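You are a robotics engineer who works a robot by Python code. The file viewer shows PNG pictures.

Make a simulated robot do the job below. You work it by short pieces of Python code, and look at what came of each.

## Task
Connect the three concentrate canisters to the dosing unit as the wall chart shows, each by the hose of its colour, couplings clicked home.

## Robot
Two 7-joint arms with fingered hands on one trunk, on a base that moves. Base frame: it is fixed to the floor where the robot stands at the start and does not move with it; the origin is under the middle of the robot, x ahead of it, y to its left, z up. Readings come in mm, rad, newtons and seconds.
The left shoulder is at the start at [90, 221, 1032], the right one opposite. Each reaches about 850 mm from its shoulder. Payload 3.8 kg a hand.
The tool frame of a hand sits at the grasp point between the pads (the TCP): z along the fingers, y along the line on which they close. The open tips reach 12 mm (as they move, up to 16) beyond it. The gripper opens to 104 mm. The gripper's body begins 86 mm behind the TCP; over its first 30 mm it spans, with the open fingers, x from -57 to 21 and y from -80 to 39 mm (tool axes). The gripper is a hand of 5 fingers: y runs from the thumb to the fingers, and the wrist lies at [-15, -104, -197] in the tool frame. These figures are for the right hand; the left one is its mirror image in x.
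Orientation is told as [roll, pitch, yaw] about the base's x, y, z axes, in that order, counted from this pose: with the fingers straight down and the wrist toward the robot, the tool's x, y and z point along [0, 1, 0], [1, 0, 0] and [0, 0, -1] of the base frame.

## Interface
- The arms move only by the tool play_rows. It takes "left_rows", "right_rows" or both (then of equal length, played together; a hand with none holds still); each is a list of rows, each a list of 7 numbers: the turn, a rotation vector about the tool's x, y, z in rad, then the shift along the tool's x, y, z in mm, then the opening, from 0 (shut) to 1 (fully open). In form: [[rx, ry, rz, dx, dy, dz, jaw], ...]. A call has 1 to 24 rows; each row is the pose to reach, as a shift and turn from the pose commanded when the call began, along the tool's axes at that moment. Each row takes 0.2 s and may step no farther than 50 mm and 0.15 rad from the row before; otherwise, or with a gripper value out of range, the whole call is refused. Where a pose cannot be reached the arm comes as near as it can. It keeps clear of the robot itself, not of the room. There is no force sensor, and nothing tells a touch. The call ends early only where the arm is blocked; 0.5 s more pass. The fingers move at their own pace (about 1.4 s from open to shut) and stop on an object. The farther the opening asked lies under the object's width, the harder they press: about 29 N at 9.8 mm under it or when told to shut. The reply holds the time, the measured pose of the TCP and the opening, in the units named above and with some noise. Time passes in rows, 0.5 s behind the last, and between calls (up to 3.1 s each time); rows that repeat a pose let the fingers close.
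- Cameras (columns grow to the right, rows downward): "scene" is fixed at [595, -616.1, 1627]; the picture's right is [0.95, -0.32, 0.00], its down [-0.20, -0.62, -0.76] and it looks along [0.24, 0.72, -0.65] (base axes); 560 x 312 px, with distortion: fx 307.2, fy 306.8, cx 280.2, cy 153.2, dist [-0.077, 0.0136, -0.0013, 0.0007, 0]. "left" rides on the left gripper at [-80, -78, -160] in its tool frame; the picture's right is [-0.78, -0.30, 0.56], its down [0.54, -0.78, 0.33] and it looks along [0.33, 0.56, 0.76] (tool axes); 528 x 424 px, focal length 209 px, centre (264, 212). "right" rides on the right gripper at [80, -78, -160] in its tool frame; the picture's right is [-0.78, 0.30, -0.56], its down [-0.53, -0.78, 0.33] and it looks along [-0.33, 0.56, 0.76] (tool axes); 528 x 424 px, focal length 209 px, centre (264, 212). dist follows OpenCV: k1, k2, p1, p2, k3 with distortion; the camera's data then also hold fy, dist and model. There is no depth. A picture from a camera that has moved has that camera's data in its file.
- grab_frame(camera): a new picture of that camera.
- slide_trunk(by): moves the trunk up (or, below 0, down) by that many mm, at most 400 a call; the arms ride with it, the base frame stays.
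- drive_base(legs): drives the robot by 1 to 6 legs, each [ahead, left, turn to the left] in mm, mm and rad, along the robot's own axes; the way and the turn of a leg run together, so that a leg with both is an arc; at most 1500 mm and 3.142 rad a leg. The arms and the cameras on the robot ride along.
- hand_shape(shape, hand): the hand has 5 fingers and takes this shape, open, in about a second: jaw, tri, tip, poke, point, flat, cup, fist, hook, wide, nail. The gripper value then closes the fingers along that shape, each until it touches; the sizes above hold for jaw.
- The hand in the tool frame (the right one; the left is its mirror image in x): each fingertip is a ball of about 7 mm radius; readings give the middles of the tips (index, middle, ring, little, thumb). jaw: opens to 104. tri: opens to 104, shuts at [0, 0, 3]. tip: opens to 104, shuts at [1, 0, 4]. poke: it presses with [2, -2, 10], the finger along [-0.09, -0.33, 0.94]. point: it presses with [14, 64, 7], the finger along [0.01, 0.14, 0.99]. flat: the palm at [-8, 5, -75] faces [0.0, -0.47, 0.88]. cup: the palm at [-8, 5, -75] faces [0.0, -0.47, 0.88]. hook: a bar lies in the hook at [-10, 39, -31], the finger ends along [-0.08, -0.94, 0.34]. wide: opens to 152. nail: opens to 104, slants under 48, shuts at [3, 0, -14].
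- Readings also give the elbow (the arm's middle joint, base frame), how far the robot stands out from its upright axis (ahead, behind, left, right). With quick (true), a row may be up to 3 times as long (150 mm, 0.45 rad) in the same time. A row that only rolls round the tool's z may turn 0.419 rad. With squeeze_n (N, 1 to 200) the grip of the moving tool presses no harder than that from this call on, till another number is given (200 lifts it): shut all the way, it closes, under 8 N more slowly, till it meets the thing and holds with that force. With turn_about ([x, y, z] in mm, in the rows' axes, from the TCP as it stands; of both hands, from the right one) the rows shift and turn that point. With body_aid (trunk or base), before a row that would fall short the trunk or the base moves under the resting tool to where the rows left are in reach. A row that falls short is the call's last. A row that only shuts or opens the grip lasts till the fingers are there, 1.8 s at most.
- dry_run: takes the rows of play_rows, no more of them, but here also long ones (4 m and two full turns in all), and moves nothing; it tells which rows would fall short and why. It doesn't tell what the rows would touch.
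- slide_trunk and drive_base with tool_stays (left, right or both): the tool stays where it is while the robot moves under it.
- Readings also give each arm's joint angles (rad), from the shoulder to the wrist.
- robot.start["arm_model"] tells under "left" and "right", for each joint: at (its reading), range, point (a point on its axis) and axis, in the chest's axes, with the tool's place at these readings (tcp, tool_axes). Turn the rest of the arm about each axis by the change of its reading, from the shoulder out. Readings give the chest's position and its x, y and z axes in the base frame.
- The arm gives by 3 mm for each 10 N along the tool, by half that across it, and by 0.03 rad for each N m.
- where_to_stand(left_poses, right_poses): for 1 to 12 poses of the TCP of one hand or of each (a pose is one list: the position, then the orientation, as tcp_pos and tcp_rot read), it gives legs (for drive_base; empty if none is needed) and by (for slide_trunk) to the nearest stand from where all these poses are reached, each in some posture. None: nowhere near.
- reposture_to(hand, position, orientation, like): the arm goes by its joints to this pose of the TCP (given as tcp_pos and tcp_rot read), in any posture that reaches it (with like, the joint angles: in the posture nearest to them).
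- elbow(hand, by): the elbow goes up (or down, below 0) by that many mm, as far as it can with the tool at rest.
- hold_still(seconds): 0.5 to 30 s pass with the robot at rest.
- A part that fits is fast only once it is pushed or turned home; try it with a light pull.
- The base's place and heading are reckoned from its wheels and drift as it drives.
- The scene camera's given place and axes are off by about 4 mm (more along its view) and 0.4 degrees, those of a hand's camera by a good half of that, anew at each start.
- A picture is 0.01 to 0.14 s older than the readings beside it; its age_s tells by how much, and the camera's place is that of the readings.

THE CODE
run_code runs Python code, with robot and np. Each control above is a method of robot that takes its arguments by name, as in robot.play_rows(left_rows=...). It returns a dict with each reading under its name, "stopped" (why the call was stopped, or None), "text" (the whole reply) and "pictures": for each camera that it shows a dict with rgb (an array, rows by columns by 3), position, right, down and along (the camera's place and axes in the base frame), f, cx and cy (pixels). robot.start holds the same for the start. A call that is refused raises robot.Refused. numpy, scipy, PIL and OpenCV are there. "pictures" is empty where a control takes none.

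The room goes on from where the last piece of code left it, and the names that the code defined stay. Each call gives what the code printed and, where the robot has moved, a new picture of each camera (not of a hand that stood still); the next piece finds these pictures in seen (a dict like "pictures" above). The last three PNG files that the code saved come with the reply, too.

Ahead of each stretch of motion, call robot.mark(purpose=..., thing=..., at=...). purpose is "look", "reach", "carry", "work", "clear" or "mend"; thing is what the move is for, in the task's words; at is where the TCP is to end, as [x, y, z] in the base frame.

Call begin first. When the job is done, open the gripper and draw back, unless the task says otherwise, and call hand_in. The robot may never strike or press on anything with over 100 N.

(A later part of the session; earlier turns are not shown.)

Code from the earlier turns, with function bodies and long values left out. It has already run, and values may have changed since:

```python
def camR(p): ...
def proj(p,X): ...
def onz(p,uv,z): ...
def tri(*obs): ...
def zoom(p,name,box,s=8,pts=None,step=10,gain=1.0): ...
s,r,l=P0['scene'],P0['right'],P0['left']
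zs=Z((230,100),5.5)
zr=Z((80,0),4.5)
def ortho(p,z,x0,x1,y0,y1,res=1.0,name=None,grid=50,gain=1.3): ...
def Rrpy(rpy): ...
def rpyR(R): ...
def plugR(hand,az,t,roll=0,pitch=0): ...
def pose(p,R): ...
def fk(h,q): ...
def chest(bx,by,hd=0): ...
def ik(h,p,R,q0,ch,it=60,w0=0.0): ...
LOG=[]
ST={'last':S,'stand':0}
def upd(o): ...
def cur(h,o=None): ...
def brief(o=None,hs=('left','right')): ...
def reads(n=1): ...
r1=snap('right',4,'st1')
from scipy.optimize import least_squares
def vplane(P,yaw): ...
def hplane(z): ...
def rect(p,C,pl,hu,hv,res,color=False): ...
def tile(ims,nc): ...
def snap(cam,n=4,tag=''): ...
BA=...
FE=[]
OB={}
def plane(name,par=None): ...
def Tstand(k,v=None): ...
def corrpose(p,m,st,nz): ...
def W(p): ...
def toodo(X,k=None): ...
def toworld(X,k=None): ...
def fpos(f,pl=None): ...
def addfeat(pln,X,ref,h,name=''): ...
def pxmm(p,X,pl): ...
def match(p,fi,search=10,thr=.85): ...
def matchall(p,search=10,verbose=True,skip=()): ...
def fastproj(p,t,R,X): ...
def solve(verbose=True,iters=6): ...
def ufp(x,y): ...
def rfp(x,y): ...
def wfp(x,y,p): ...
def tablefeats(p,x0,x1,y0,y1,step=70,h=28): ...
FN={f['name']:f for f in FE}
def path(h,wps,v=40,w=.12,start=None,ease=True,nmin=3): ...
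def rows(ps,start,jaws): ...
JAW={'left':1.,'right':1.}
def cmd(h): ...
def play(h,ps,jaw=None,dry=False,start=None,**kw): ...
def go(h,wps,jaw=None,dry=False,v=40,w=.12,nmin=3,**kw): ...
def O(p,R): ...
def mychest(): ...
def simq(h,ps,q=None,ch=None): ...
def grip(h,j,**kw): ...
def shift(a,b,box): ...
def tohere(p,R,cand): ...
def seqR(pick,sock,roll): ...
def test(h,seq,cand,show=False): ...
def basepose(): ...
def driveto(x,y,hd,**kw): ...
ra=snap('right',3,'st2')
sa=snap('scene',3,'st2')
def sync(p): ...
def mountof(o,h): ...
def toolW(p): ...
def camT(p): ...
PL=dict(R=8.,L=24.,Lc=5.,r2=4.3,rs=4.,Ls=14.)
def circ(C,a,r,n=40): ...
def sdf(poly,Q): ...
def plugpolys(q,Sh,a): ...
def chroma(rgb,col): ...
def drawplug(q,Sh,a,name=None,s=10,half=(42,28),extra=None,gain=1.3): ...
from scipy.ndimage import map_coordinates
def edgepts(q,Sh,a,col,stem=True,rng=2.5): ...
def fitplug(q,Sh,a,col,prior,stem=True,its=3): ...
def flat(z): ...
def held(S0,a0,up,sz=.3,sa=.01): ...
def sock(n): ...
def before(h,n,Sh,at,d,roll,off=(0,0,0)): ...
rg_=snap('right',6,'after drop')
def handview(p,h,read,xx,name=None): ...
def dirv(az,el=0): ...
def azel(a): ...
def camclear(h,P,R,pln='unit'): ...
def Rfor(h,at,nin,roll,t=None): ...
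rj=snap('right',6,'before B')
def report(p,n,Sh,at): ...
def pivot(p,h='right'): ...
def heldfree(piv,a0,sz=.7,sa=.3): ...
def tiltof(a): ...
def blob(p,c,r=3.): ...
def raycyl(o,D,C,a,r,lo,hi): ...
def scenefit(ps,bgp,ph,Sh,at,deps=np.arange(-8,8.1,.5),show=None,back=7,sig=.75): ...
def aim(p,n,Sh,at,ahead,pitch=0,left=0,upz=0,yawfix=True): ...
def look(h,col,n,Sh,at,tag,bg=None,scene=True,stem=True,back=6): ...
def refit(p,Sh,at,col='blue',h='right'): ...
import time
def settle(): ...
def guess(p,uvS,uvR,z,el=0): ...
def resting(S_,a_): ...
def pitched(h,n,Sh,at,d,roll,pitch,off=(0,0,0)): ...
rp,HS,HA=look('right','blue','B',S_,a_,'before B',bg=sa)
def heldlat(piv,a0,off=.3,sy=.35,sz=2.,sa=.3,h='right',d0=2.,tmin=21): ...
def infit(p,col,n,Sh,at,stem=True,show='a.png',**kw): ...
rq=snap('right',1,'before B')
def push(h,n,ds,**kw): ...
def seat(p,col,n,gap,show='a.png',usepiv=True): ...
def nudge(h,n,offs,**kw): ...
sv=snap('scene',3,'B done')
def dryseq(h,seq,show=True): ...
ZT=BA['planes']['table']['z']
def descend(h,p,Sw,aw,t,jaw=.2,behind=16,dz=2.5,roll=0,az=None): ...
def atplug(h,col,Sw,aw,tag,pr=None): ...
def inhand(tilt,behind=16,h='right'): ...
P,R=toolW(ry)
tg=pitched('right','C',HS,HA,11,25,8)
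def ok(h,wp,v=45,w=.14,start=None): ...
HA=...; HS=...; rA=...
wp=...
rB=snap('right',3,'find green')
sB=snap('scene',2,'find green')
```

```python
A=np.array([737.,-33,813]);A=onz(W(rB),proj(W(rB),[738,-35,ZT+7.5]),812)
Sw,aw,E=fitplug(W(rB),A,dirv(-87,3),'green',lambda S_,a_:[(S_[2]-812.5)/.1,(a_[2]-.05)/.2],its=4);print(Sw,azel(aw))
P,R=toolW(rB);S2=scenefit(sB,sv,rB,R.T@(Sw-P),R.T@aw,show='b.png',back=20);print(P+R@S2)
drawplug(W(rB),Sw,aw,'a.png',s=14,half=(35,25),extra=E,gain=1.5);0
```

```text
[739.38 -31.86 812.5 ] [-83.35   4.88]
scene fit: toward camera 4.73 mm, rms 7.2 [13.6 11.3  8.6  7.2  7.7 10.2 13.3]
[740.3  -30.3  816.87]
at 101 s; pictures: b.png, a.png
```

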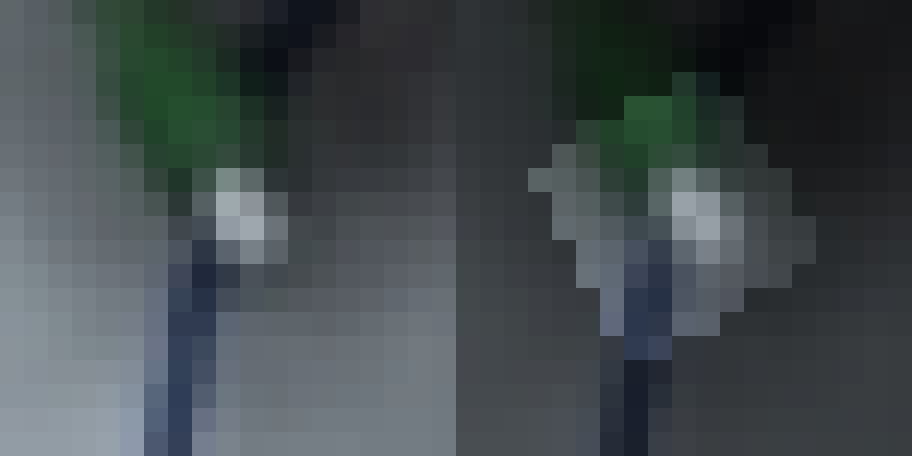

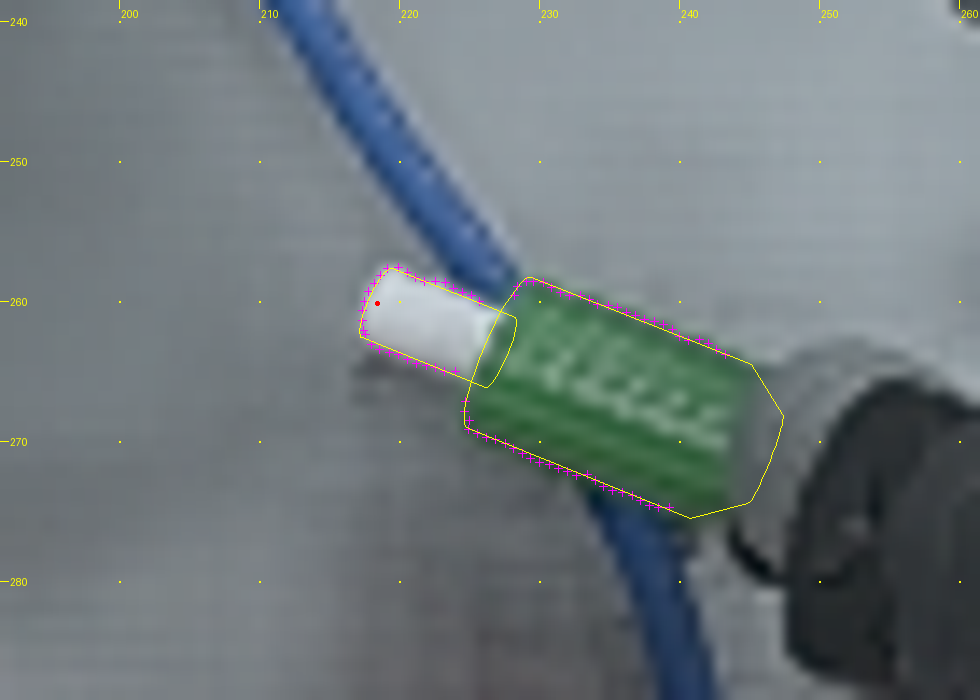

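```python
Sw=np.array([740.,-30.8,815.5]);aw=dirv(-83.5,5)
robot.mark(purpose='mend',thing='green hose, right coupling',at=[738,-12,820])
tgt,Rp=descend('right',rB,Sw,aw,44,jaw=.2,dz=2.3)
rC=snap('right',2,'at green2');sC=snap('scene',3,'at green2');matchall(rC,5);solve(False,iters=3)
def twoview(ps,col,Sw,aw,pr=None):
    for it in range(3):
        Es=[edgepts(W(p),Sw,aw,col,True,[3,2,1.5][it]) for p in ps]
        u=np.cross(aw,[.3,.5,.81]);u/=np.linalg.norm(u);v=np.cross(aw,u)
        def un(x): b=aw+u*x[3]/30+v*x[4]/30;return Sw+x[:3],b/np.linalg.norm(b)
        def res(x):
            S_,a_=un(x);r=[]
            for p,E in zip(ps,Es):
                b,s_=plugpolys(W(p),S_,a_);r+=list(sdf(b,np.array([e[1] for e in E if e[0]=='b']).reshape(-1,2)))+list(sdf(s_,np.array([e[1] for e in E if e[0]=='s']).reshape(-1,2)))
            r=np.array(r)/.35;return np.r_[r/np.sqrt(1+(r/2)**2)*.5,pr(S_,a_) if pr else []]
        Sw,aw=un(least_squares(res,np.zeros(5),jac=lambda x:np.array([(res(x+d)-res(x-d))/.02 for d in np.eye(5)*.01]).T).x)
    return Sw,aw
S_,a_=twoview([rB,rC],'green',Sw,aw);print(S_,azel(a_))
P,R=toolW(rC)
S_,a_,E=fitplug(W(rC),Sw,aw,'green',lambda A,b:[(A[2]-815.5)/.1,(b[2]-.08)/.2],its=4);print(S_,azel(a_))
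S2=scenefit(sC,sv,rC,R.T@(S_-P),R.T@a_,show='b.png',back=10);S_=P+R@S2;pv=P+R@pivot(rC)-S_;print(S_,'pinch behind',-pv@a_,pv-a_*(pv@a_),tiltof(R.T@a_))
drawplug(W(rC),S_,a_,'a.png',s=10,half=(55,42),extra=E,gain=1.5);0
```

```text
right at [740.8  -4.5 818.2] err [ 0.3   1.02 -0.38] rot err mrad [-0.18  0.99  6.12] w 20.9 elbow [741.9, -93.1, 1146.6]
70 right at green2 {}
[738.72 -33.8  808.09] [-81.88   7.01]
[741.8  -29.98 815.5 ] [-81.47   7.67]
scene fit: toward camera -1.29 mm, rms 11.6 [18.9 16.1 13.2 11.6 12.5 16.  20. ]
[741.36 -30.52 814.41] pinch behind 16.765744189985586 [0.67 0.53 3.14] (np.float64(36.29641623825301), np.float64(-1.8236258094626838))
at 104 s; pictures: scene, right, b.png, a.png
```

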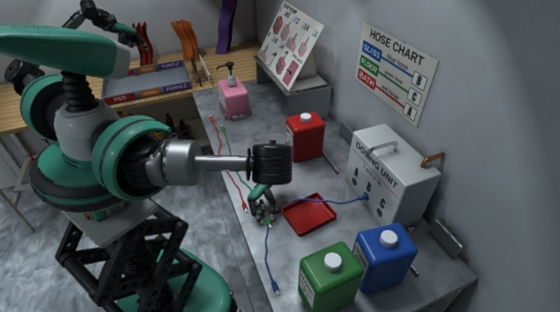

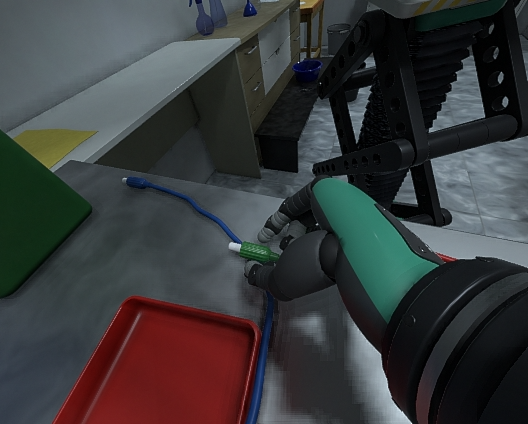

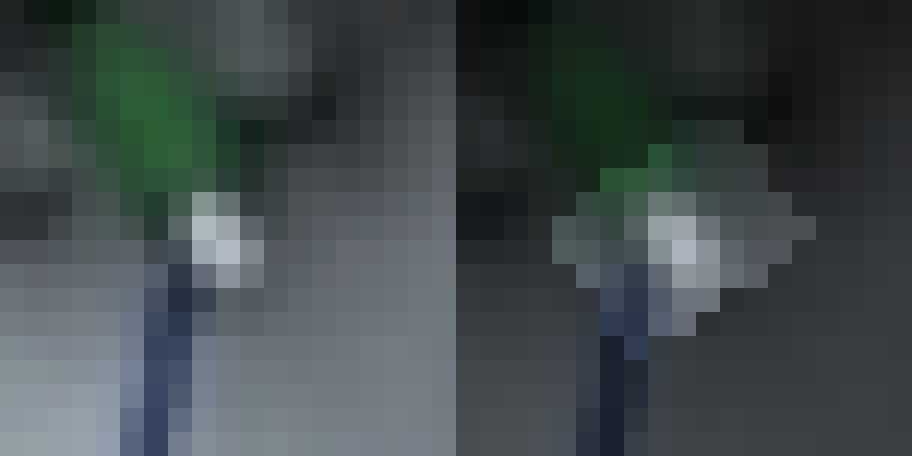

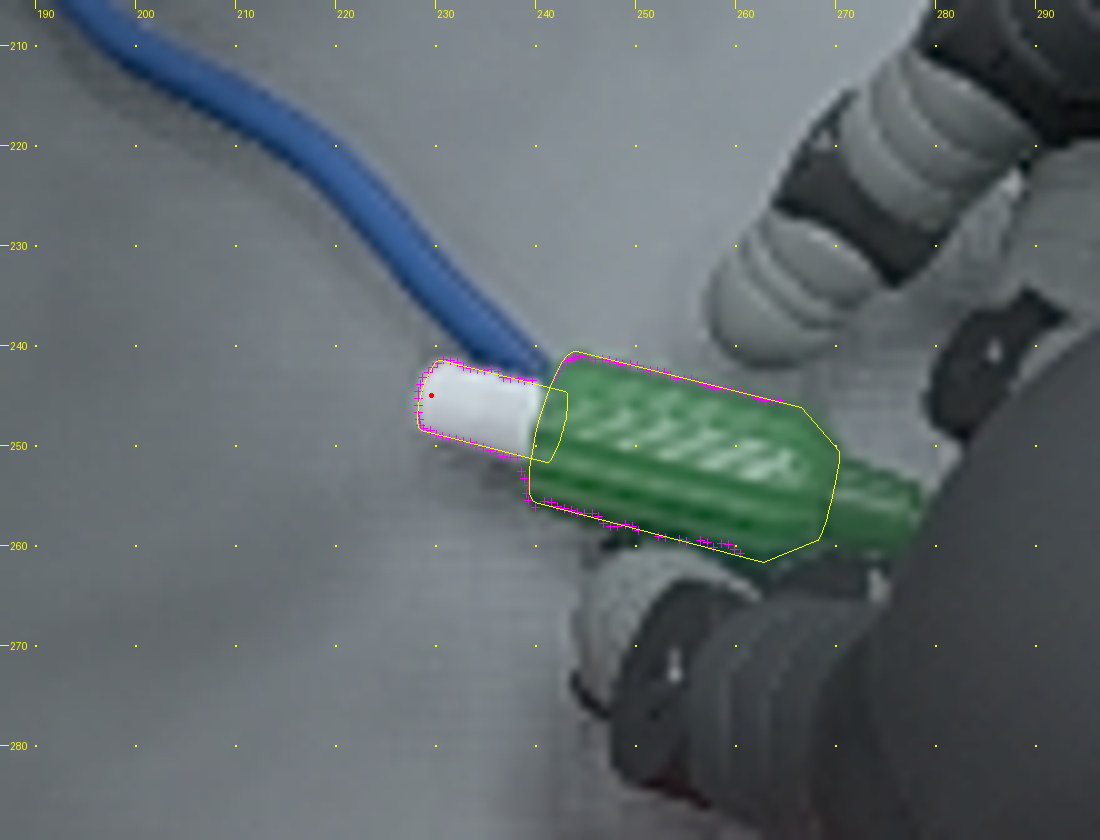

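```python
def gap(h): t=ST['last'][h+'_fingertips'];return t[0][1]-t[4][1]
def pinch(h,dp,N=11):
    p,R_=cmd(h)
    play(h,[(p+np.array(dp),R_)]*4,jaw=[JAW[h]*.75,0,0,0],squeeze_n=N);print('gap',gap(h))
sync(rC);P,R=toolW(rC)
HS,HA=inhand(31)
tg=pitched('right','C',HS,HA,11,25,8)
w0=[O(P+[3,-1,12],R),O(P+[12,-4,42],plugR('right',-80,46,4))]
wp=[O([790,-30,915],plugR('right',-68,46,16)),O([885,-72,945],plugR('right',-42,45,26)),O([985,-118,910],plugR('right',-10,44,27)),O(*tg)]
if ok('right',w0+wp):
    robot.mark(purpose='mend',thing='green hose, right coupling',at=[740,-12,816])
    pinch('right',[0,0,-2.3])
    rD=snap('right',1,'pinch green2')
    robot.mark(purpose='carry',thing='green hose to inlet C',at=[1062,-125,851])
    go('right',w0,v=13,w=.06);print('gap',gap('right'))
    rE=snap('right',1,'lift green2')
    if gap('right')>22:
        go('right',wp,v=32,w=.11);print('gap',gap('right'))
        rA=snap('right',1,'before C');sA=snap('scene',2,'before C')
        grip('right',0,squeeze_n=7) if 0 else 0
        matchall(rA,6);solve(False,iters=3)
        HS,HA=infit(rA,'green','C',HS,HA)
        S2=scenefit(sA,sa,rA,HS,HA,show='b.png',back=5);report(rA,'C',S2,HA)
    infit(rD,'green',None,*inhand(36),show=None);infit(rE,'green',None,*inhand(34),show='c.png')
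```

```text
15 every row is in reach
right at [740.9  -4.6 815.8] err [-0.91  0.24 -0.01] rot err mrad [-0.33 -1.67  3.09] w 14.1 elbow [741.8, -94.1, 1144.2]
gap 26.1
right at [753.5  -8.2 860.2] err [-0.34  0.55  0.09] rot err mrad [-0.47  1.76 -1.97] w 14.1 elbow [734.9, -112.3, 1159.9]
gap 26.1
right at [1042.3 -119.8  851.3] err [-0.99 -2.3   0.51] rot err mrad [-4.35 -3.47  2.39] w 14.1 elbow [635.0, -252.4, 1143.6]
gap 26.1
74 right before C {'unit': 3}
in hand [12.87 -0.43 12.34] tilt,yaw [30.1 -1.4] pinch behind shoulder 15.4 balls above axis 1.9 lat -0.4 gap 26.1
tip: ahead -13.24 left -1.86 up 1.96 axis az,el off [0.98 9.58]
scene fit: toward camera 0.63 mm, rms 6.8 [10.8  9.   7.8  6.8  7.3  8.6 10.1]
tip: ahead -13.44 left -1.87 up 2.55 axis az,el off [0.98 9.58]
in hand [12.34 -0.18 12.38] tilt,yaw [39.1 -0.9] pinch behind shoulder 15.1 balls above axis -0.1 lat -0.5 gap 26.1
in hand [12.36 -0.25 12.03] tilt,yaw [37.5 -1.2] pinch behind shoulder 14.9 balls above axis -0.0 lat -0.5 gap 26.1
at 112 s; pictures: scene, right, a.png, b.png, c.png
```

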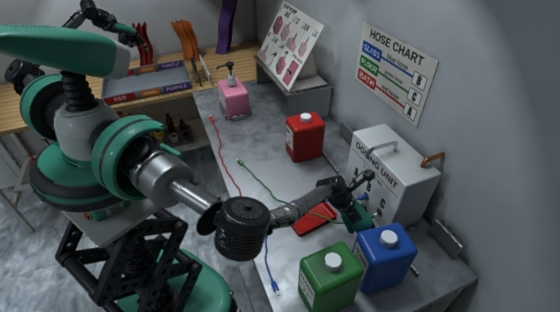

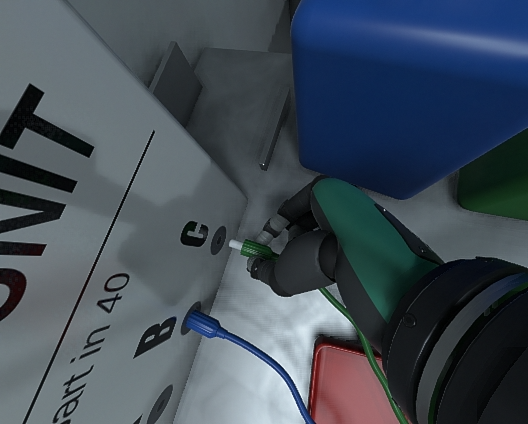

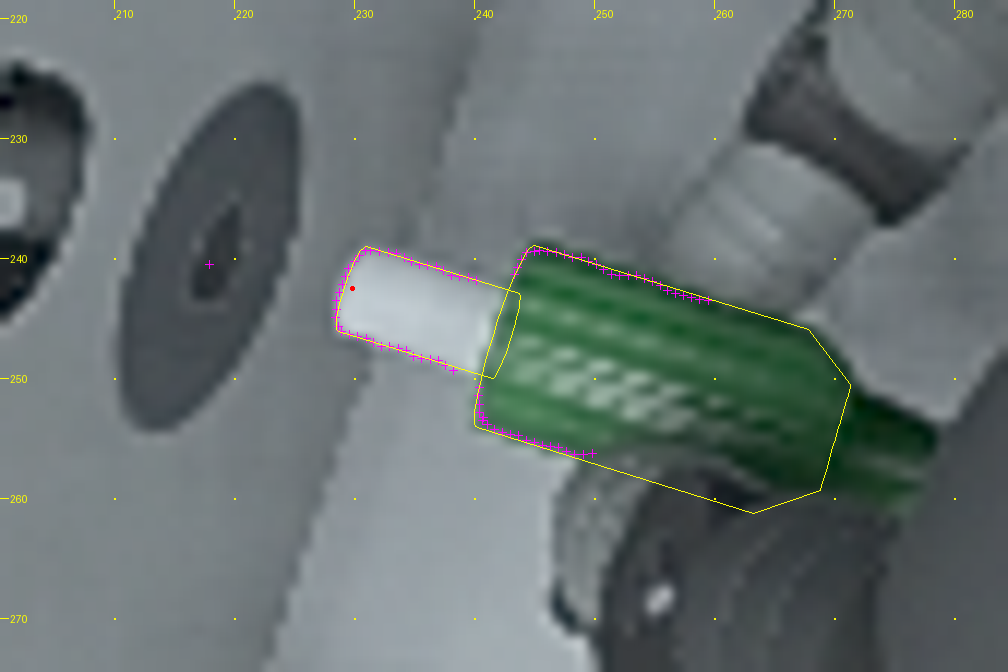

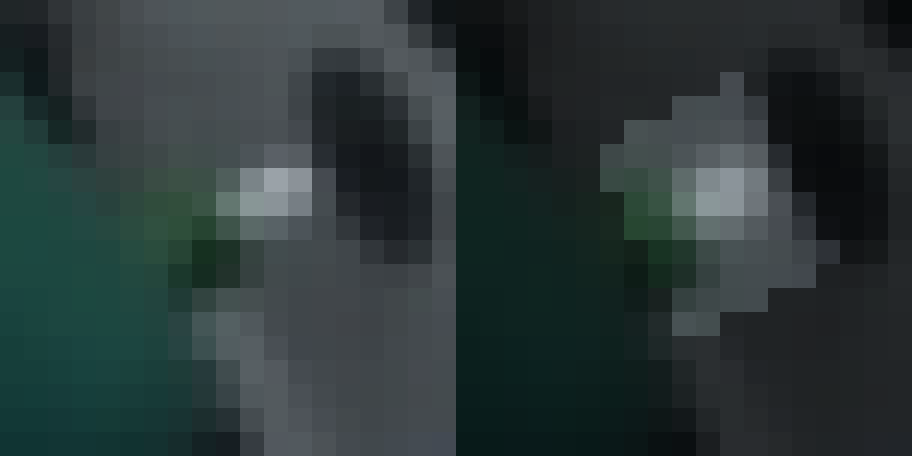

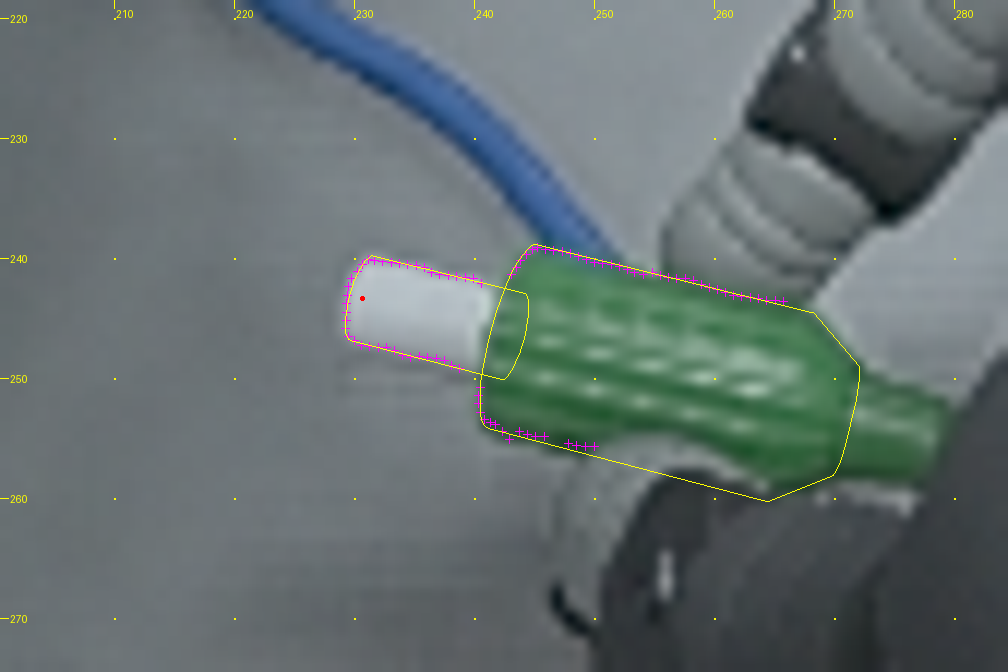

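```python
def disc(p,X,pln,r=15,ret=False):
    pl=plane(pln);A,ok_=rect(W(p),X,pl,r+7,r+7,.25);n=A.shape[0]//2;pts=[]
    for th in np.arange(0,2*np.pi,.1):
        rr=np.arange(r-4,r+4.01,.1);pr=map_coordinates(A,[n+rr*4*np.sin(th),n+rr*4*np.cos(th)],order=1);lo,hi=pr[:8].mean(),pr[-8:].mean()
        if hi-lo<15: continue
        i=np.argmax(pr>(lo+hi)/2);pts.append(rr[i]*np.array([np.cos(th),np.sin(th)]))
    pts=np.array(pts);o=least_squares(lambda c:np.linalg.norm(pts-c[:2],axis=1)-c[2],[0,0,r],loss='soft_l1',f_scale=.3)
    return o.x,len(pts)
for n in 'ABC':
    print(n,fpos(FN[n]),FN[n]['uv'])
    for p in(LOG[1],LOG[7],r1,ra,rg_,LOG[66],rA):
        try: print('   ',p['i'],*disc(p,fpos(FN[n]),'unit'),(p['i'],[f['name'] for f in FE].index(n)) in OB)
        except Exception as e: pass
```

```text
A [1071.71   27.34  850.23] [-78.9   -9.23]
    1 [-0.52 -0.05 14.89] 63 True
    7 [-0.52 -0.13 14.76] 63 True
    8 [-0.48  0.31 14.92] 63 True
    26 [-0.36 -0.24 14.95] 63 True
    35 [-0.61  0.04 15.03] 63 True
    66 [-0.18 -0.33 14.82] 43 False
    74 [-0.6  -0.16 15.03] 47 False
B [1076.63  -46.97  849.78] [-4.42 -8.78]
    1 [-0.04 -0.52 14.97] 63 True
    7 [-0.12 -0.56 14.71] 63 True
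    8 [ 0.07 -0.17 14.99] 63 True
    26 [ 0.05 -0.38 15.09] 63 True
    35 [ 0.05 -0.43 15.01] 63 True
    66 [-0.11 -0.57 15.05] 55 False
    74 [-0.07 -0.29 15.12] 53 False
C [1081.53 -121.1   850.7 ] [69.87 -9.7 ]
    1 [22.35  0.19 40.34] 4 False
    7 [ 0.56  0.52 14.8 ] 63 True
    8 [ 0.79  0.41 15.11] 63 True
    26 [ 0.29  0.22 14.95] 63 True
    35 [ 0.91  0.68 15.  ] 63 True
    66 [ 0.53  0.45 15.01] 63 True
    74 [ 0.83  0.6  15.  ] 63 True
at 112 s; pictures: none, as the robot has not moved
```

```python
SOFF={'A':(-.5,0),'B':(0,-.45),'C':(.7,.5),'redsock':(0,0)}
def sock(n):
    pl=plane(FN[n]['pl']);o=SOFF.get(n,(0,0));return fpos(FN[n])+pl['u']*o[0]+pl['v']*o[1],-pl['n']
def fresh(p):
    q=snap(p['cam'],1,p['tag']);BA['noise'][q['i']]=BA['noise'].get(p['i'],np.zeros(6));return q
def feed(h,p,n,Sh,at,depth=5,upz=-.5,left=0,pre=-4,**kw):
    sync(p);st=cmd(h)
    w1=O(*aim(p,n,Sh,at,pre,pitch=2,upz=upz,left=left));w2=O(*aim(p,n,Sh,at,depth,pitch=1,upz=upz,left=left))
    ps=path(h,[w1],v=5,w=.08,start=st)+path(h,[w2],v=3,start=w1,ease=False)
    return play(h,ps,**kw)
rF=fresh(rA);dS=S2-HS
HS,HA=infit(rF,'green','C',HS,HA,show=None);HS=HS+dS*.6
robot.mark(purpose='work',thing='green coupling into inlet C',at=[1062,-125,851])
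feed('right',rF,'C',HS,HA)
rG=snap('right',2,'in C');matchall(rG,5);solve(False,iters=3)
seat(rG,'green','C',9);zoom(rG,'b.png',(205,220,285,275),13,gain=1.6);0
```

```text
in hand [14.17  0.33 12.7 ] tilt,yaw [21.  2.] pinch behind shoulder 16.3 balls above axis 4.2 lat -0.2 gap 26.1
tip: ahead -12.31 left -3.62 up 4.17 axis az,el off [-6.3  16.35]
right at [1060.1 -116.8  855.2] err [0.06 0.72 0.45] rot err mrad [ 2.39  3.89 -3.99] w 7.5 elbow [674.2, -217.6, 1162.1]
77 right in C {}
gap to face 9.00, left -0.36 up -0.00 axis off [2.27 0.  ] pinch: ahead -24.0 left -1.6 up 1.9
at 117 s; pictures: scene, right, a.png, b.png
```

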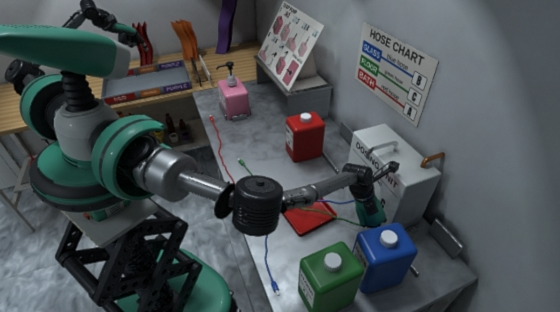

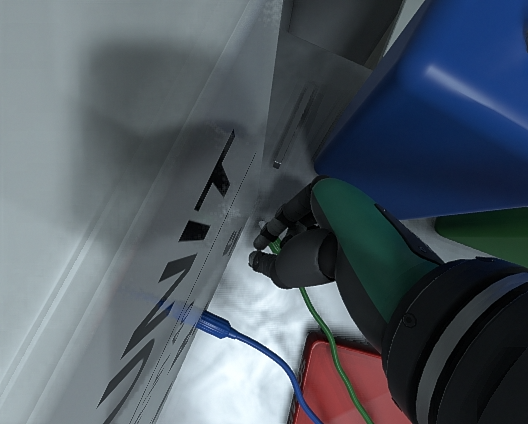

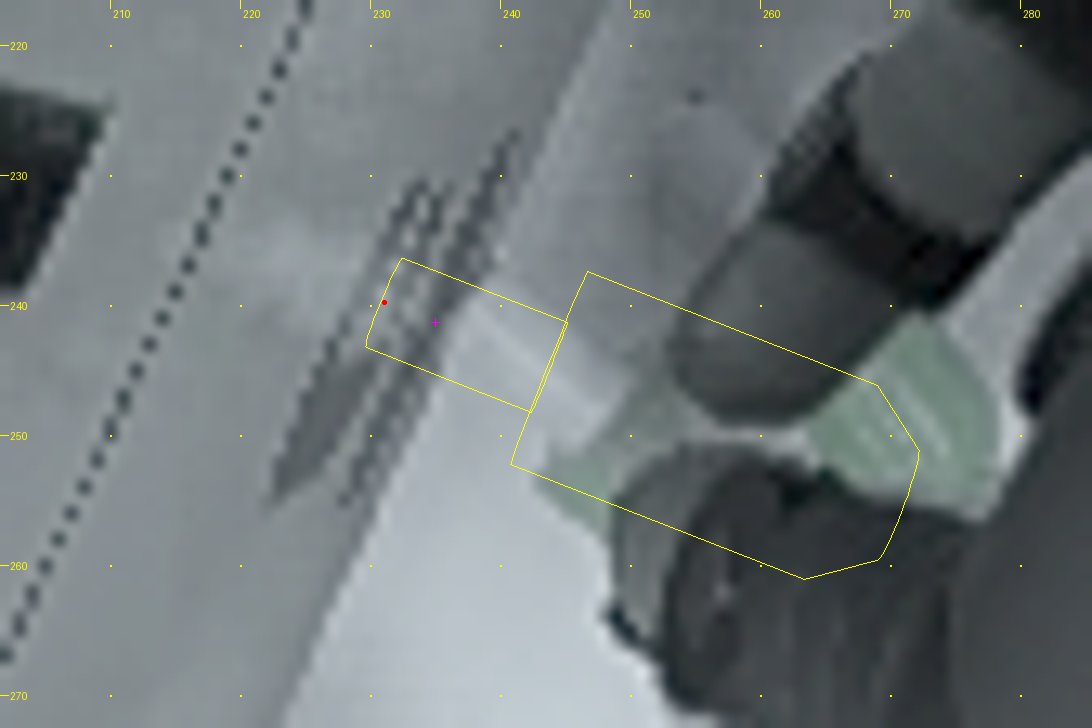

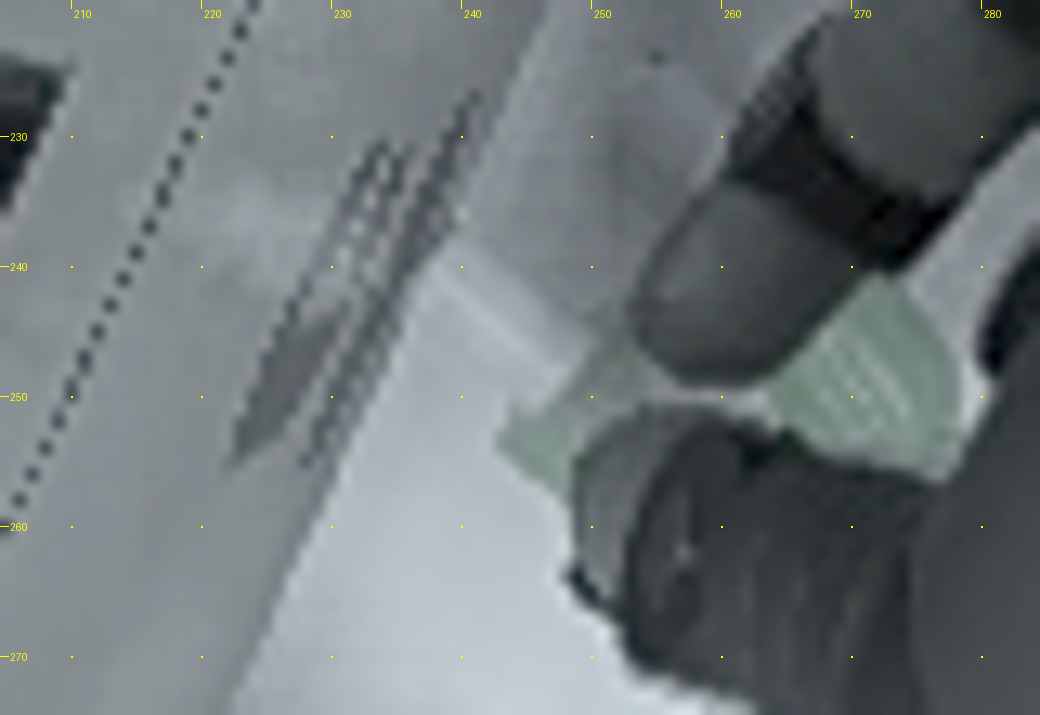

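```python
t0=time.time();rH=snap('right',1,'green fell');t1=time.time();sH=snap('scene',2,'green fell');t2=time.time()
matchall(rH,5);t3=time.time();solve(False,iters=3);t4=time.time();infit(rF,'green','C',HS,HA,show=None);t5=time.time();print(t1-t0,t2-t1,t3-t2,t4-t3,t5-t4)
zoom(rH,'a.png',(200,170,340,330),6,gain=1.8);zoom(sH,'b.png',(220,130,420,310),6,gain=1.4)
print(rA['read']['time_s'],rD['read']['time_s'],rE['read']['time_s'],rG['read']['time_s'],toolW(rH)[0],camclear('right',*toolW(rH)))
drawplug(camT(rF),HS,HA,'c.png',s=12,gain=1.6);0
```

```text
78 right green fell {}
in hand [14.17  0.32 12.66] tilt,yaw [21.  2.] pinch behind shoulder 16.3 balls above axis 4.2 lat -0.2 gap 26.1
tip: ahead -12.33 left -3.62 up 4.21 axis az,el off [-6.29 16.37]
0.6831655502319336 0.8141884803771973 0.7915072441101074 0.6379730701446533 3.704826593399048
111.3 105.5 107.1 116.5 [1056.61 -125.77  854.33] (array([1069.17, -133.14, 1060.39]), np.float64(-6.871511400158289))
at 117 s; pictures: a.png, b.png, c.png
```

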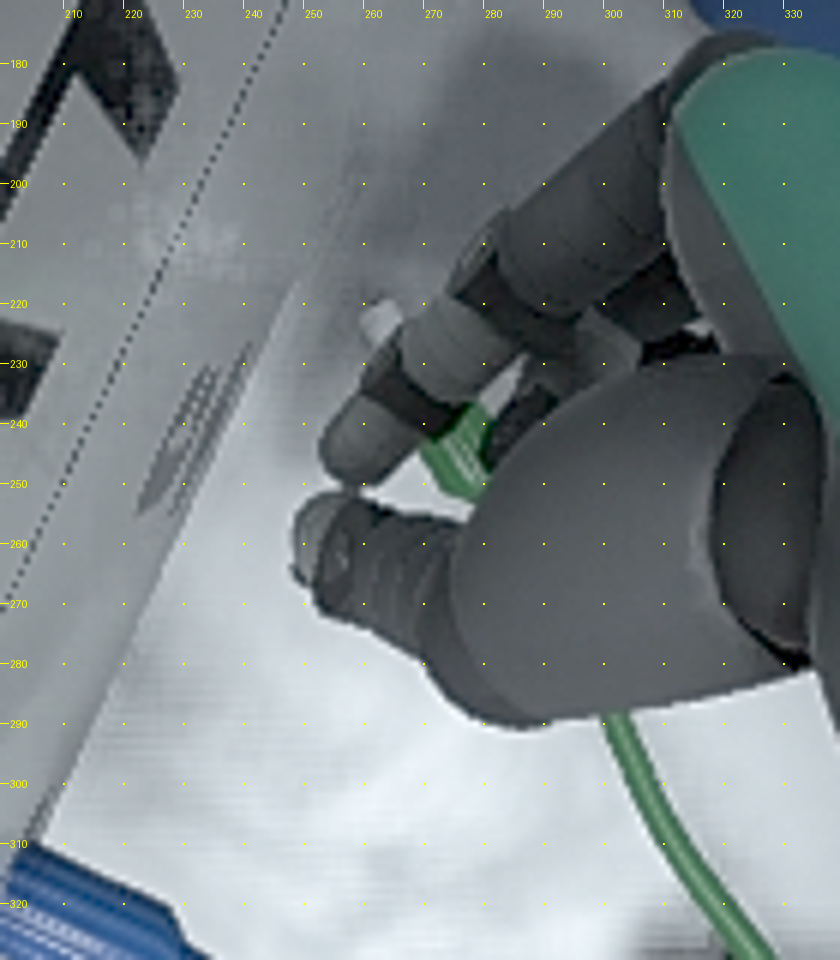

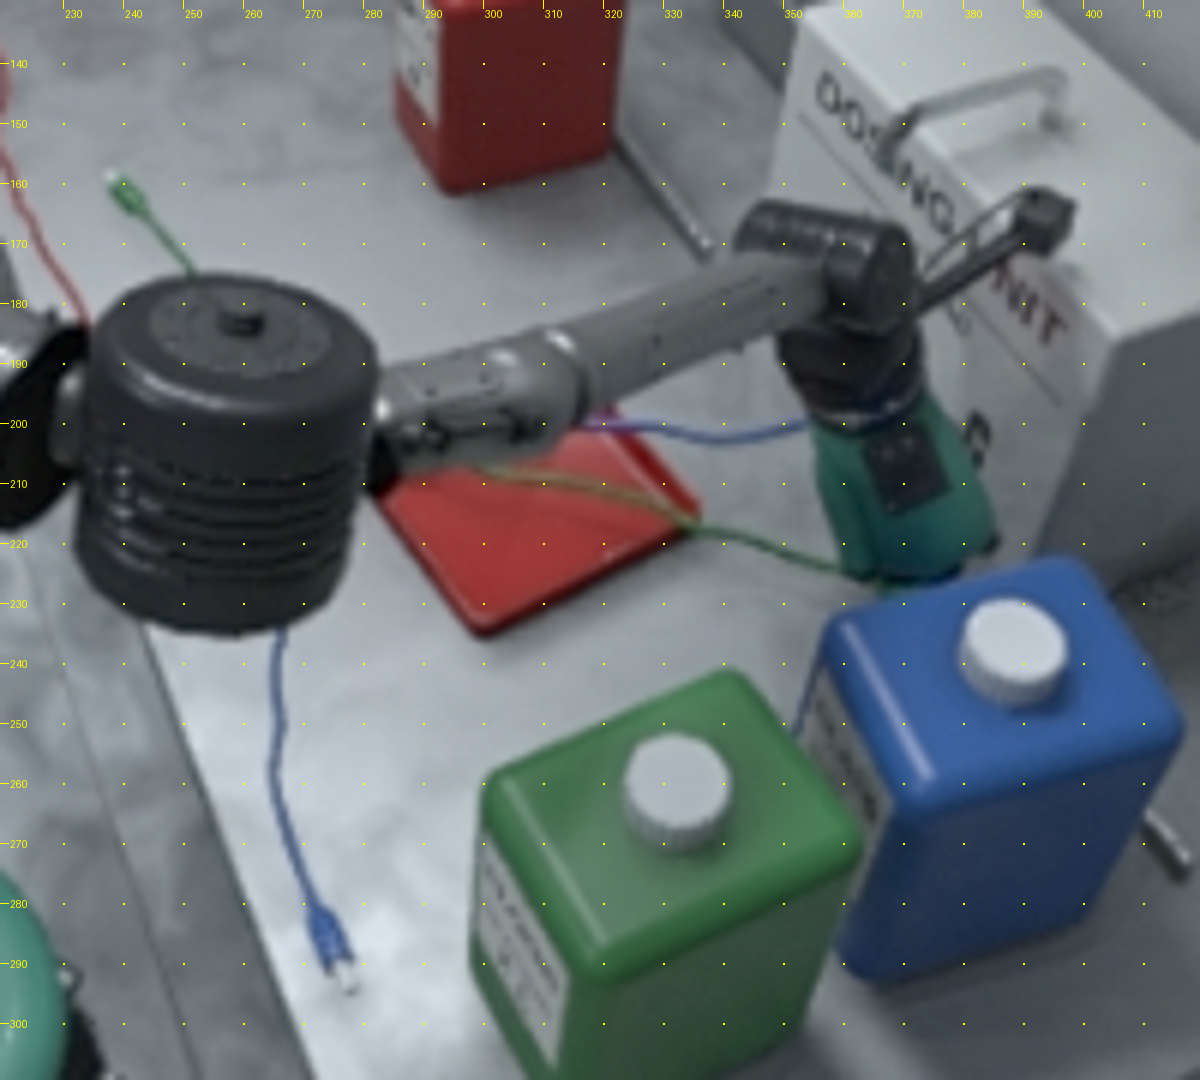

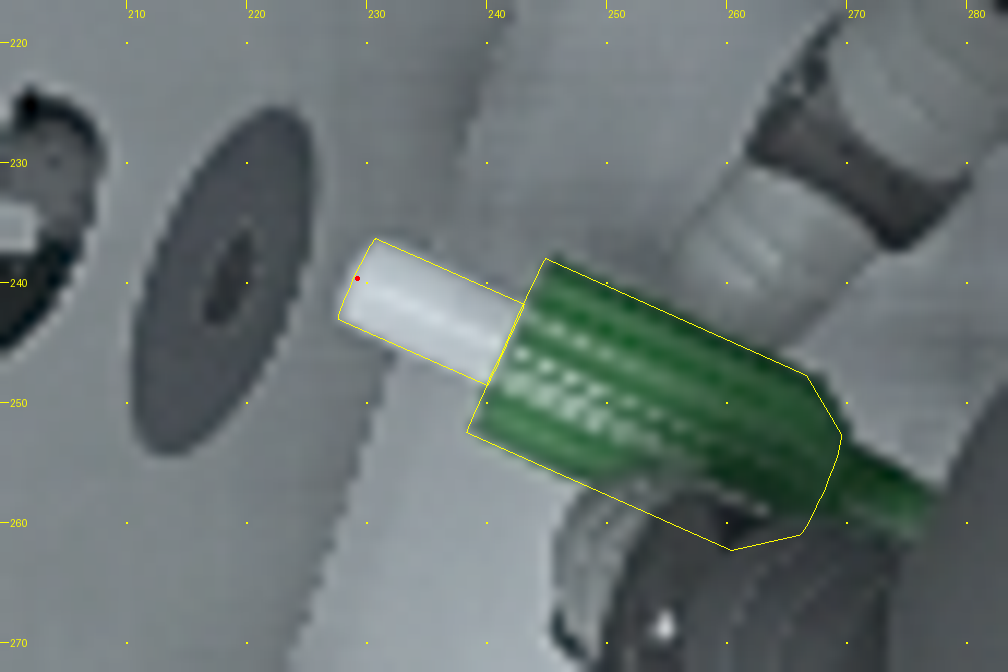

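```python
from scipy.ndimage import spline_filter
def basis(a):
    u=np.cross(a,[.3,.5,.81]);u/=np.linalg.norm(u);return u,np.cross(a,u)
def outline(o,Sh,a):
    """3D points on the coupling's outline seen from o: (along, radial vector, outward 3D direction, kind)"""
    v=o-Sh;w=v-a*(v@a);d=np.linalg.norm(w);w/=d;s_=np.cross(a,w);front=(v@a)>0;out=[]
    for r,als,k in((PL['R'],np.arange(-21,-.9,1.),0),(PL['rs'],np.arange(3.5,11.6,1.),1)):
        c=r/d
        for sg in(1,-1):
            n=w*c+sg*s_*np.sqrt(1-c*c)
            for al in als: out.append((al,n*r,n,k))
    for r,al,k,ths in((PL['R'],0,0,[-72,-64,-56,-48,-40,40,48,56,64,72]),(PL['rs'],PL['Ls'],1,[-45,-33,-22,-11,0,11,22,33,45])):
        for th in np.radians(ths):
            n=(w*np.cos(th))*(-1 if front else 1)+s_*np.sin(th);out.append((al,n*r,a,k))
    return np.array([x[0] for x in out]),np.array([x[1] for x in out]),np.array([x[2] for x in out]),np.array([x[3] for x in out])
def fitplug(q,Sh,a,col,prior,stem=True,its=4):
    t,R=np.array(q['position']),camR(q);c=fastproj(q,t,R,Sh[None])[0].round().astype(int);x0,y0=max(c[0]-55,0),max(c[1]-55,0)
    sub=q['rgb'][y0:c[1]+55,x0:c[0]+55];IM=[spline_filter(chroma(sub,col)),spline_filter(sub.astype(float).mean(2))];Sh=np.array(Sh,float);a=np.array(a,float)
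    for it in range(its+1):
        rng=[4,3,2,1.5,1.5,1.5,1.5][it];al,rad,nd,kd=outline(t,Sh,a);X=Sh+al[:,None]*a+rad
        p0=fastproj(q,t,R,X);tg=np.where((np.abs(nd@a)>.9)[:,None],np.cross(a,rad),a);tg=fastproj(q,t,R,X+.1*tg)-p0;n=np.stack([tg[:,1],-tg[:,0]],1);n/=np.linalg.norm(n,axis=1)[:,None]+1e-9
        n*=np.sign(((fastproj(q,t,R,X+nd+.02*rad)-p0)*n).sum(1))[:,None]
        ts=np.arange(-rng-.2,rng+.21,.1);Q=p0[:,None]+ts[None,:,None]*n[:,None]-[x0,y0];G=np.zeros(Q.shape[:2])
        for k in(0,1):
            m=kd==k;g=-np.gradient(map_coordinates(IM[k],[Q[m][...,1],Q[m][...,0]],order=3,prefilter=False,mode='nearest'),.1,axis=1);G[m]=np.abs(g) if k else g
        i=G.argmax(1);good=(G.max(1)>9)&(np.abs(ts[i])<rng-.05)&((kd==0)|stem);e=ts[i][good];u,v=basis(a)
        def un(x): b=a+u*x[3]/30+v*x[4]/30;return Sh+x[:3],b/np.linalg.norm(b)
        def mod(x):
            S_,b=un(x);rd=rad[good]-np.outer(rad[good]@b,b);return ((fastproj(q,t,R,S_+al[good,None]*b+rd)-p0[good])*n[good]).sum(1),np.array(prior(S_,b),float)
        m0,r0=mod(np.zeros(5));D=[mod(d) for d in np.eye(5)*.02];J=np.array([(d[0]-m0)/.02 for d in D]).T;Jp=np.array([(d[1]-r0)/.02 for d in D]).T;x=np.zeros(5)
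        for k in range(6):
            r=(m0+J@x-e)/.35;w=.25/(1+(r/(8 if k<2 and it<2 else 2))**2)**2/.35**2
            x=-np.linalg.solve(J.T@(J*w[:,None])+Jp.T@Jp+np.eye(5)*.03,J.T@(w*(m0-e))+Jp.T@r0)
        Sh,a=un(x)
    return Sh,a,p0[good]+n[good]*e[:,None]
t0=time.time()
for p,S0,a0_,col in[(rA,*inhand(31),'green'),(rF,*inhand(28),'green'),(rp,*inhand(35),'blue'),(rq,*inhand(35),'blue'),(rj,*inhand(35),'blue'),(rE,*inhand(35),'green')]:
    infit(p,col,None,S0,a0_,show=None)
print(time.time()-t0)
robot.mark(purpose='mend',thing='green hose, fallen coupling',at=[1005,-118,868])
sync(rH)
wp=[O([1025,-122,866],plugR('right',-3,32,18)),O([1005,-118,868],plugR('right',-22,40,4))]
if ok('right',wp): go('right',wp,jaw=.24,v=20,w=.11)
rI=snap('right',3,'hover green3');matchall(rI,5);solve(False,iters=3)
zoom(rI,'a.png',(170,170,340,330),6,gain=1.6);ortho(W(rI),ZT+8,940,1100,-220,-40,.2,'b.png',grid=20);0
```

```text
in hand [13.08 -0.61 11.98] tilt,yaw [28.7 -2. ] pinch behind shoulder 15.4 balls above axis 1.9 lat -0.4 gap 26.1
in hand [14.26  0.26 12.5 ] tilt,yaw [21.   1.9] pinch behind shoulder 16.3 balls above axis 4.0 lat -0.2 gap 26.1
in hand [14.89  0.2  13.39] tilt,yaw [30.1  2.1] pinch behind shoulder 17.0 balls above axis 1.7 lat -0.2 gap 25.3
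in hand [15.23 -0.28 12.94] tilt,yaw [27.3  0.6] pinch behind shoulder 17.0 balls above axis 2.0 lat -0.2 gap 25.3
in hand [16.07 -0.79  8.65] tilt,yaw [27.   2.8] pinch behind shoulder 15.9 balls above axis -2.7 lat -0.6 gap 25.9
in hand [12.48 -0.36 11.84] tilt,yaw [36.5 -1.5] pinch behind shoulder 14.9 balls above axis 0.0 lat -0.5 gap 26.1
0.0891561508178711
8 every row is in reach
right at [1007.9 -110.3  868. ] err [-1.08 -1.13 -0.  ] rot err mrad [-6.98 -4.62  4.33] w 24.4 elbow [705.0, -179.4, 1164.3]
80 right hover green3 {'unit': 2}
at 119 s; pictures: scene, right, a.png, b.png
```

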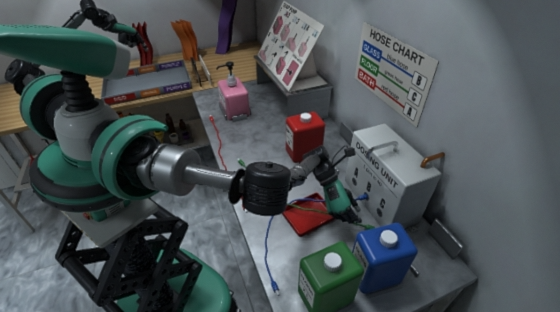

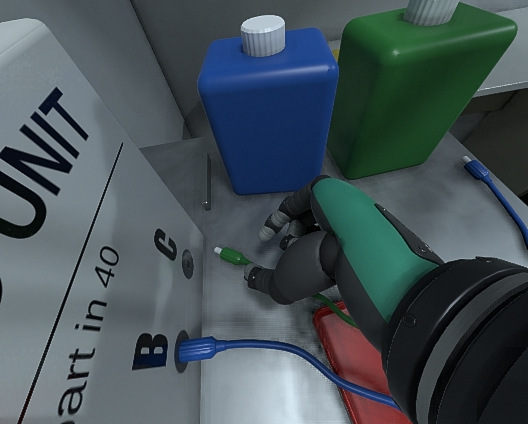

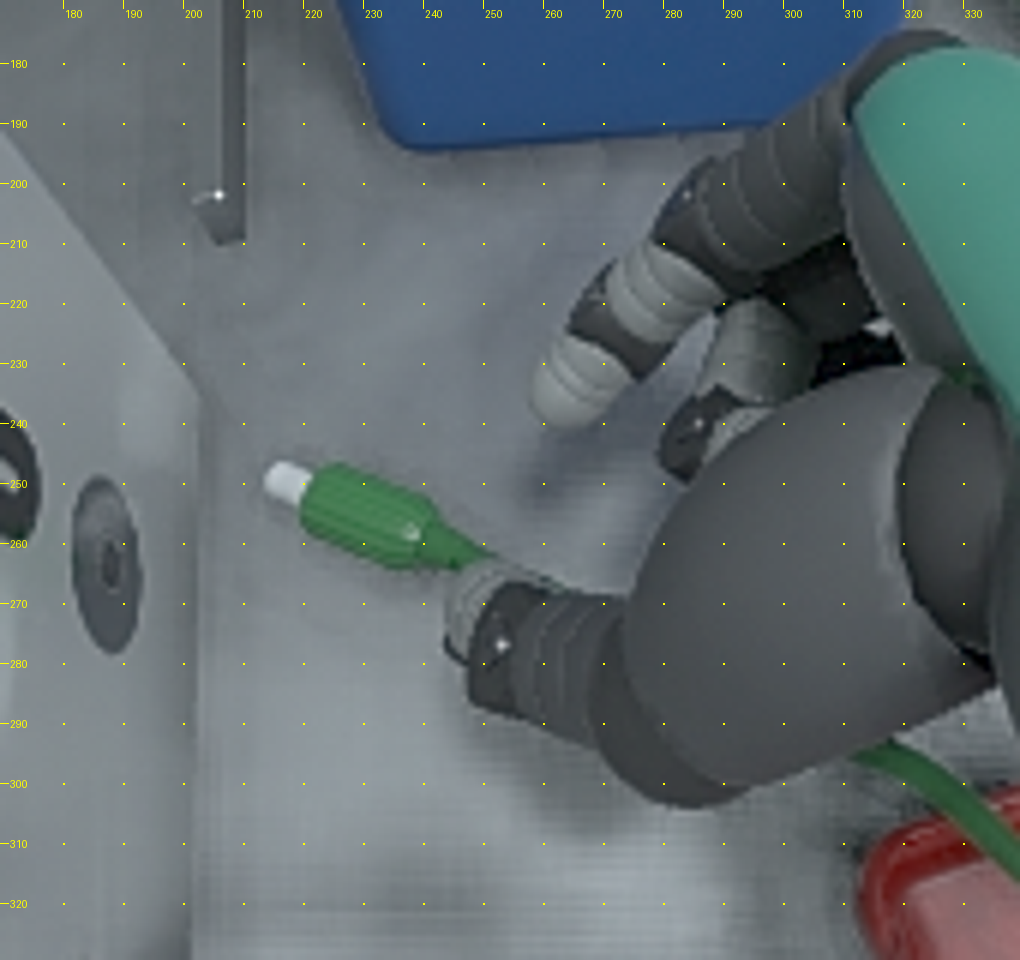

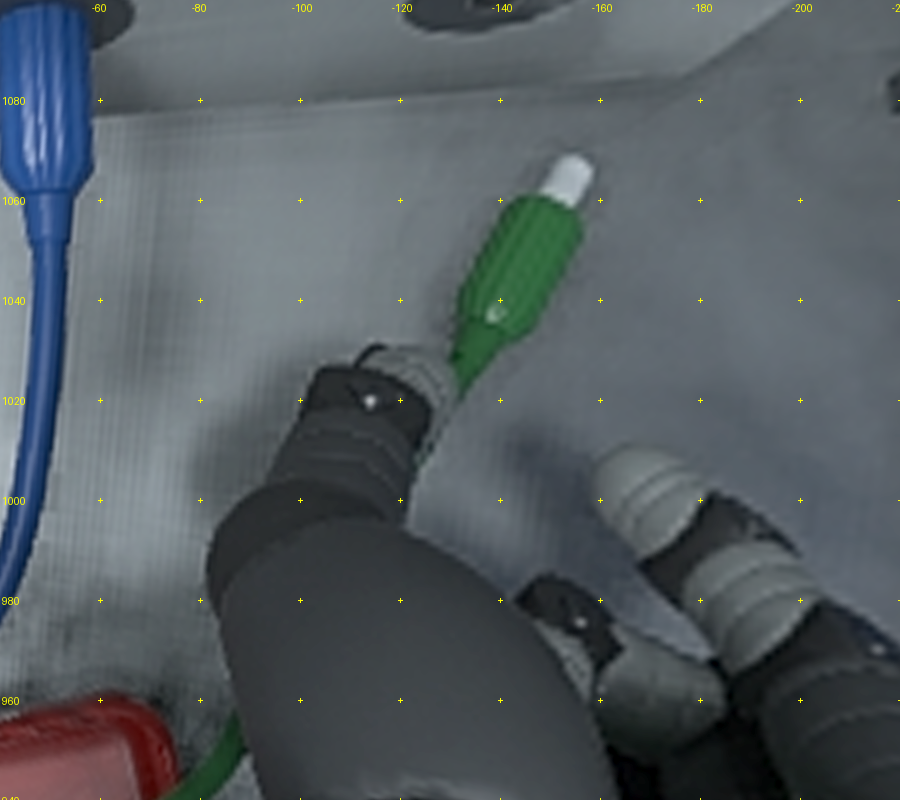

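```python
SP,e=tri((W(s),zs(757,316)),(W(r),zr(1155,247)),(W(r1),(593/2.5-.5,476/2.5-.5)));print('spout tip',SP,e)
ZT=BA['planes']['table']['z']
A,a_=guess(rI,(223,252.5),(237,258.5),ZT+7.5,-8)
Sw,aw,E=fitplug(W(rI),A,a_,'green',resting,its=5);print(Sw,azel(aw))
drawplug(W(rI),Sw,aw,'a.png',s=16,half=(30,22),extra=E,gain=1.4)
def clr(P,R):
    c=P+R@np.array([84,-84,-169.]);d=c-SP;d[2]=min(d[2],0) if c[2]<SP[2]+25 else d[2]-25
    return c.round(),round(float(camclear('right',P,R)[1]),1),round(float(np.linalg.norm(d)-25),1)
bl=np.array([.6,-.6,3.6])
for az,t,ro in[(-22,35,0),(-24,36,0),(-20,34,-3)]:
    Rp=plugR('right',az,t,ro);tgt=Sw-16*aw-Rp@bl+[0,0,1.3];print(az,t,ro,tgt,clr(tgt,Rp))
HS,HA=inhand(35)
for ro in(-15,-22):
    for d,pi in((8,6),(-13,0)):
        tg=pitched('right','C',HS,HA,d,ro,pi);print(ro,d,clr(*tg),end=' ');ok('right',[O(tgt,Rp),O(*tg)])
```

```text
spout tip [1040.09  -50.47 1037.27] [[-0.2, 0.1], [-0.2, -0.0], [0.6, -0.3]]
[1055.65 -148.7   808.03] [-30.75  -6.61]
-22 35 0 [1039.4  -140.17  813.78] (array([1045.,  -52., 1000.]), 12.1, 12.2)
-24 36 0 [1039.37 -140.06  813.73] (array([1045.,  -51., 1000.]), 11.9, 12.7)
-20 34 -3 [1039.47 -140.15  813.85] (array([1048.,  -44.,  996.]), 8.2, 17.3)
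-15 8 (array([ 989.,    2., 1007.]), 64.4, 54.6) 7 every row is in reach
-15 -13 (array([1026.,    5., 1014.]), 26.6, 36.5) 7 every row is in reach
-22 8 (array([989.,  21., 990.]), 62.6, 74.9) 8 every row is in reach
-22 -13 (array([1025.,   24.,  997.]), 26.6, 60.7) 8 every row is in reach
at 119 s; pictures: scene, a.png
```

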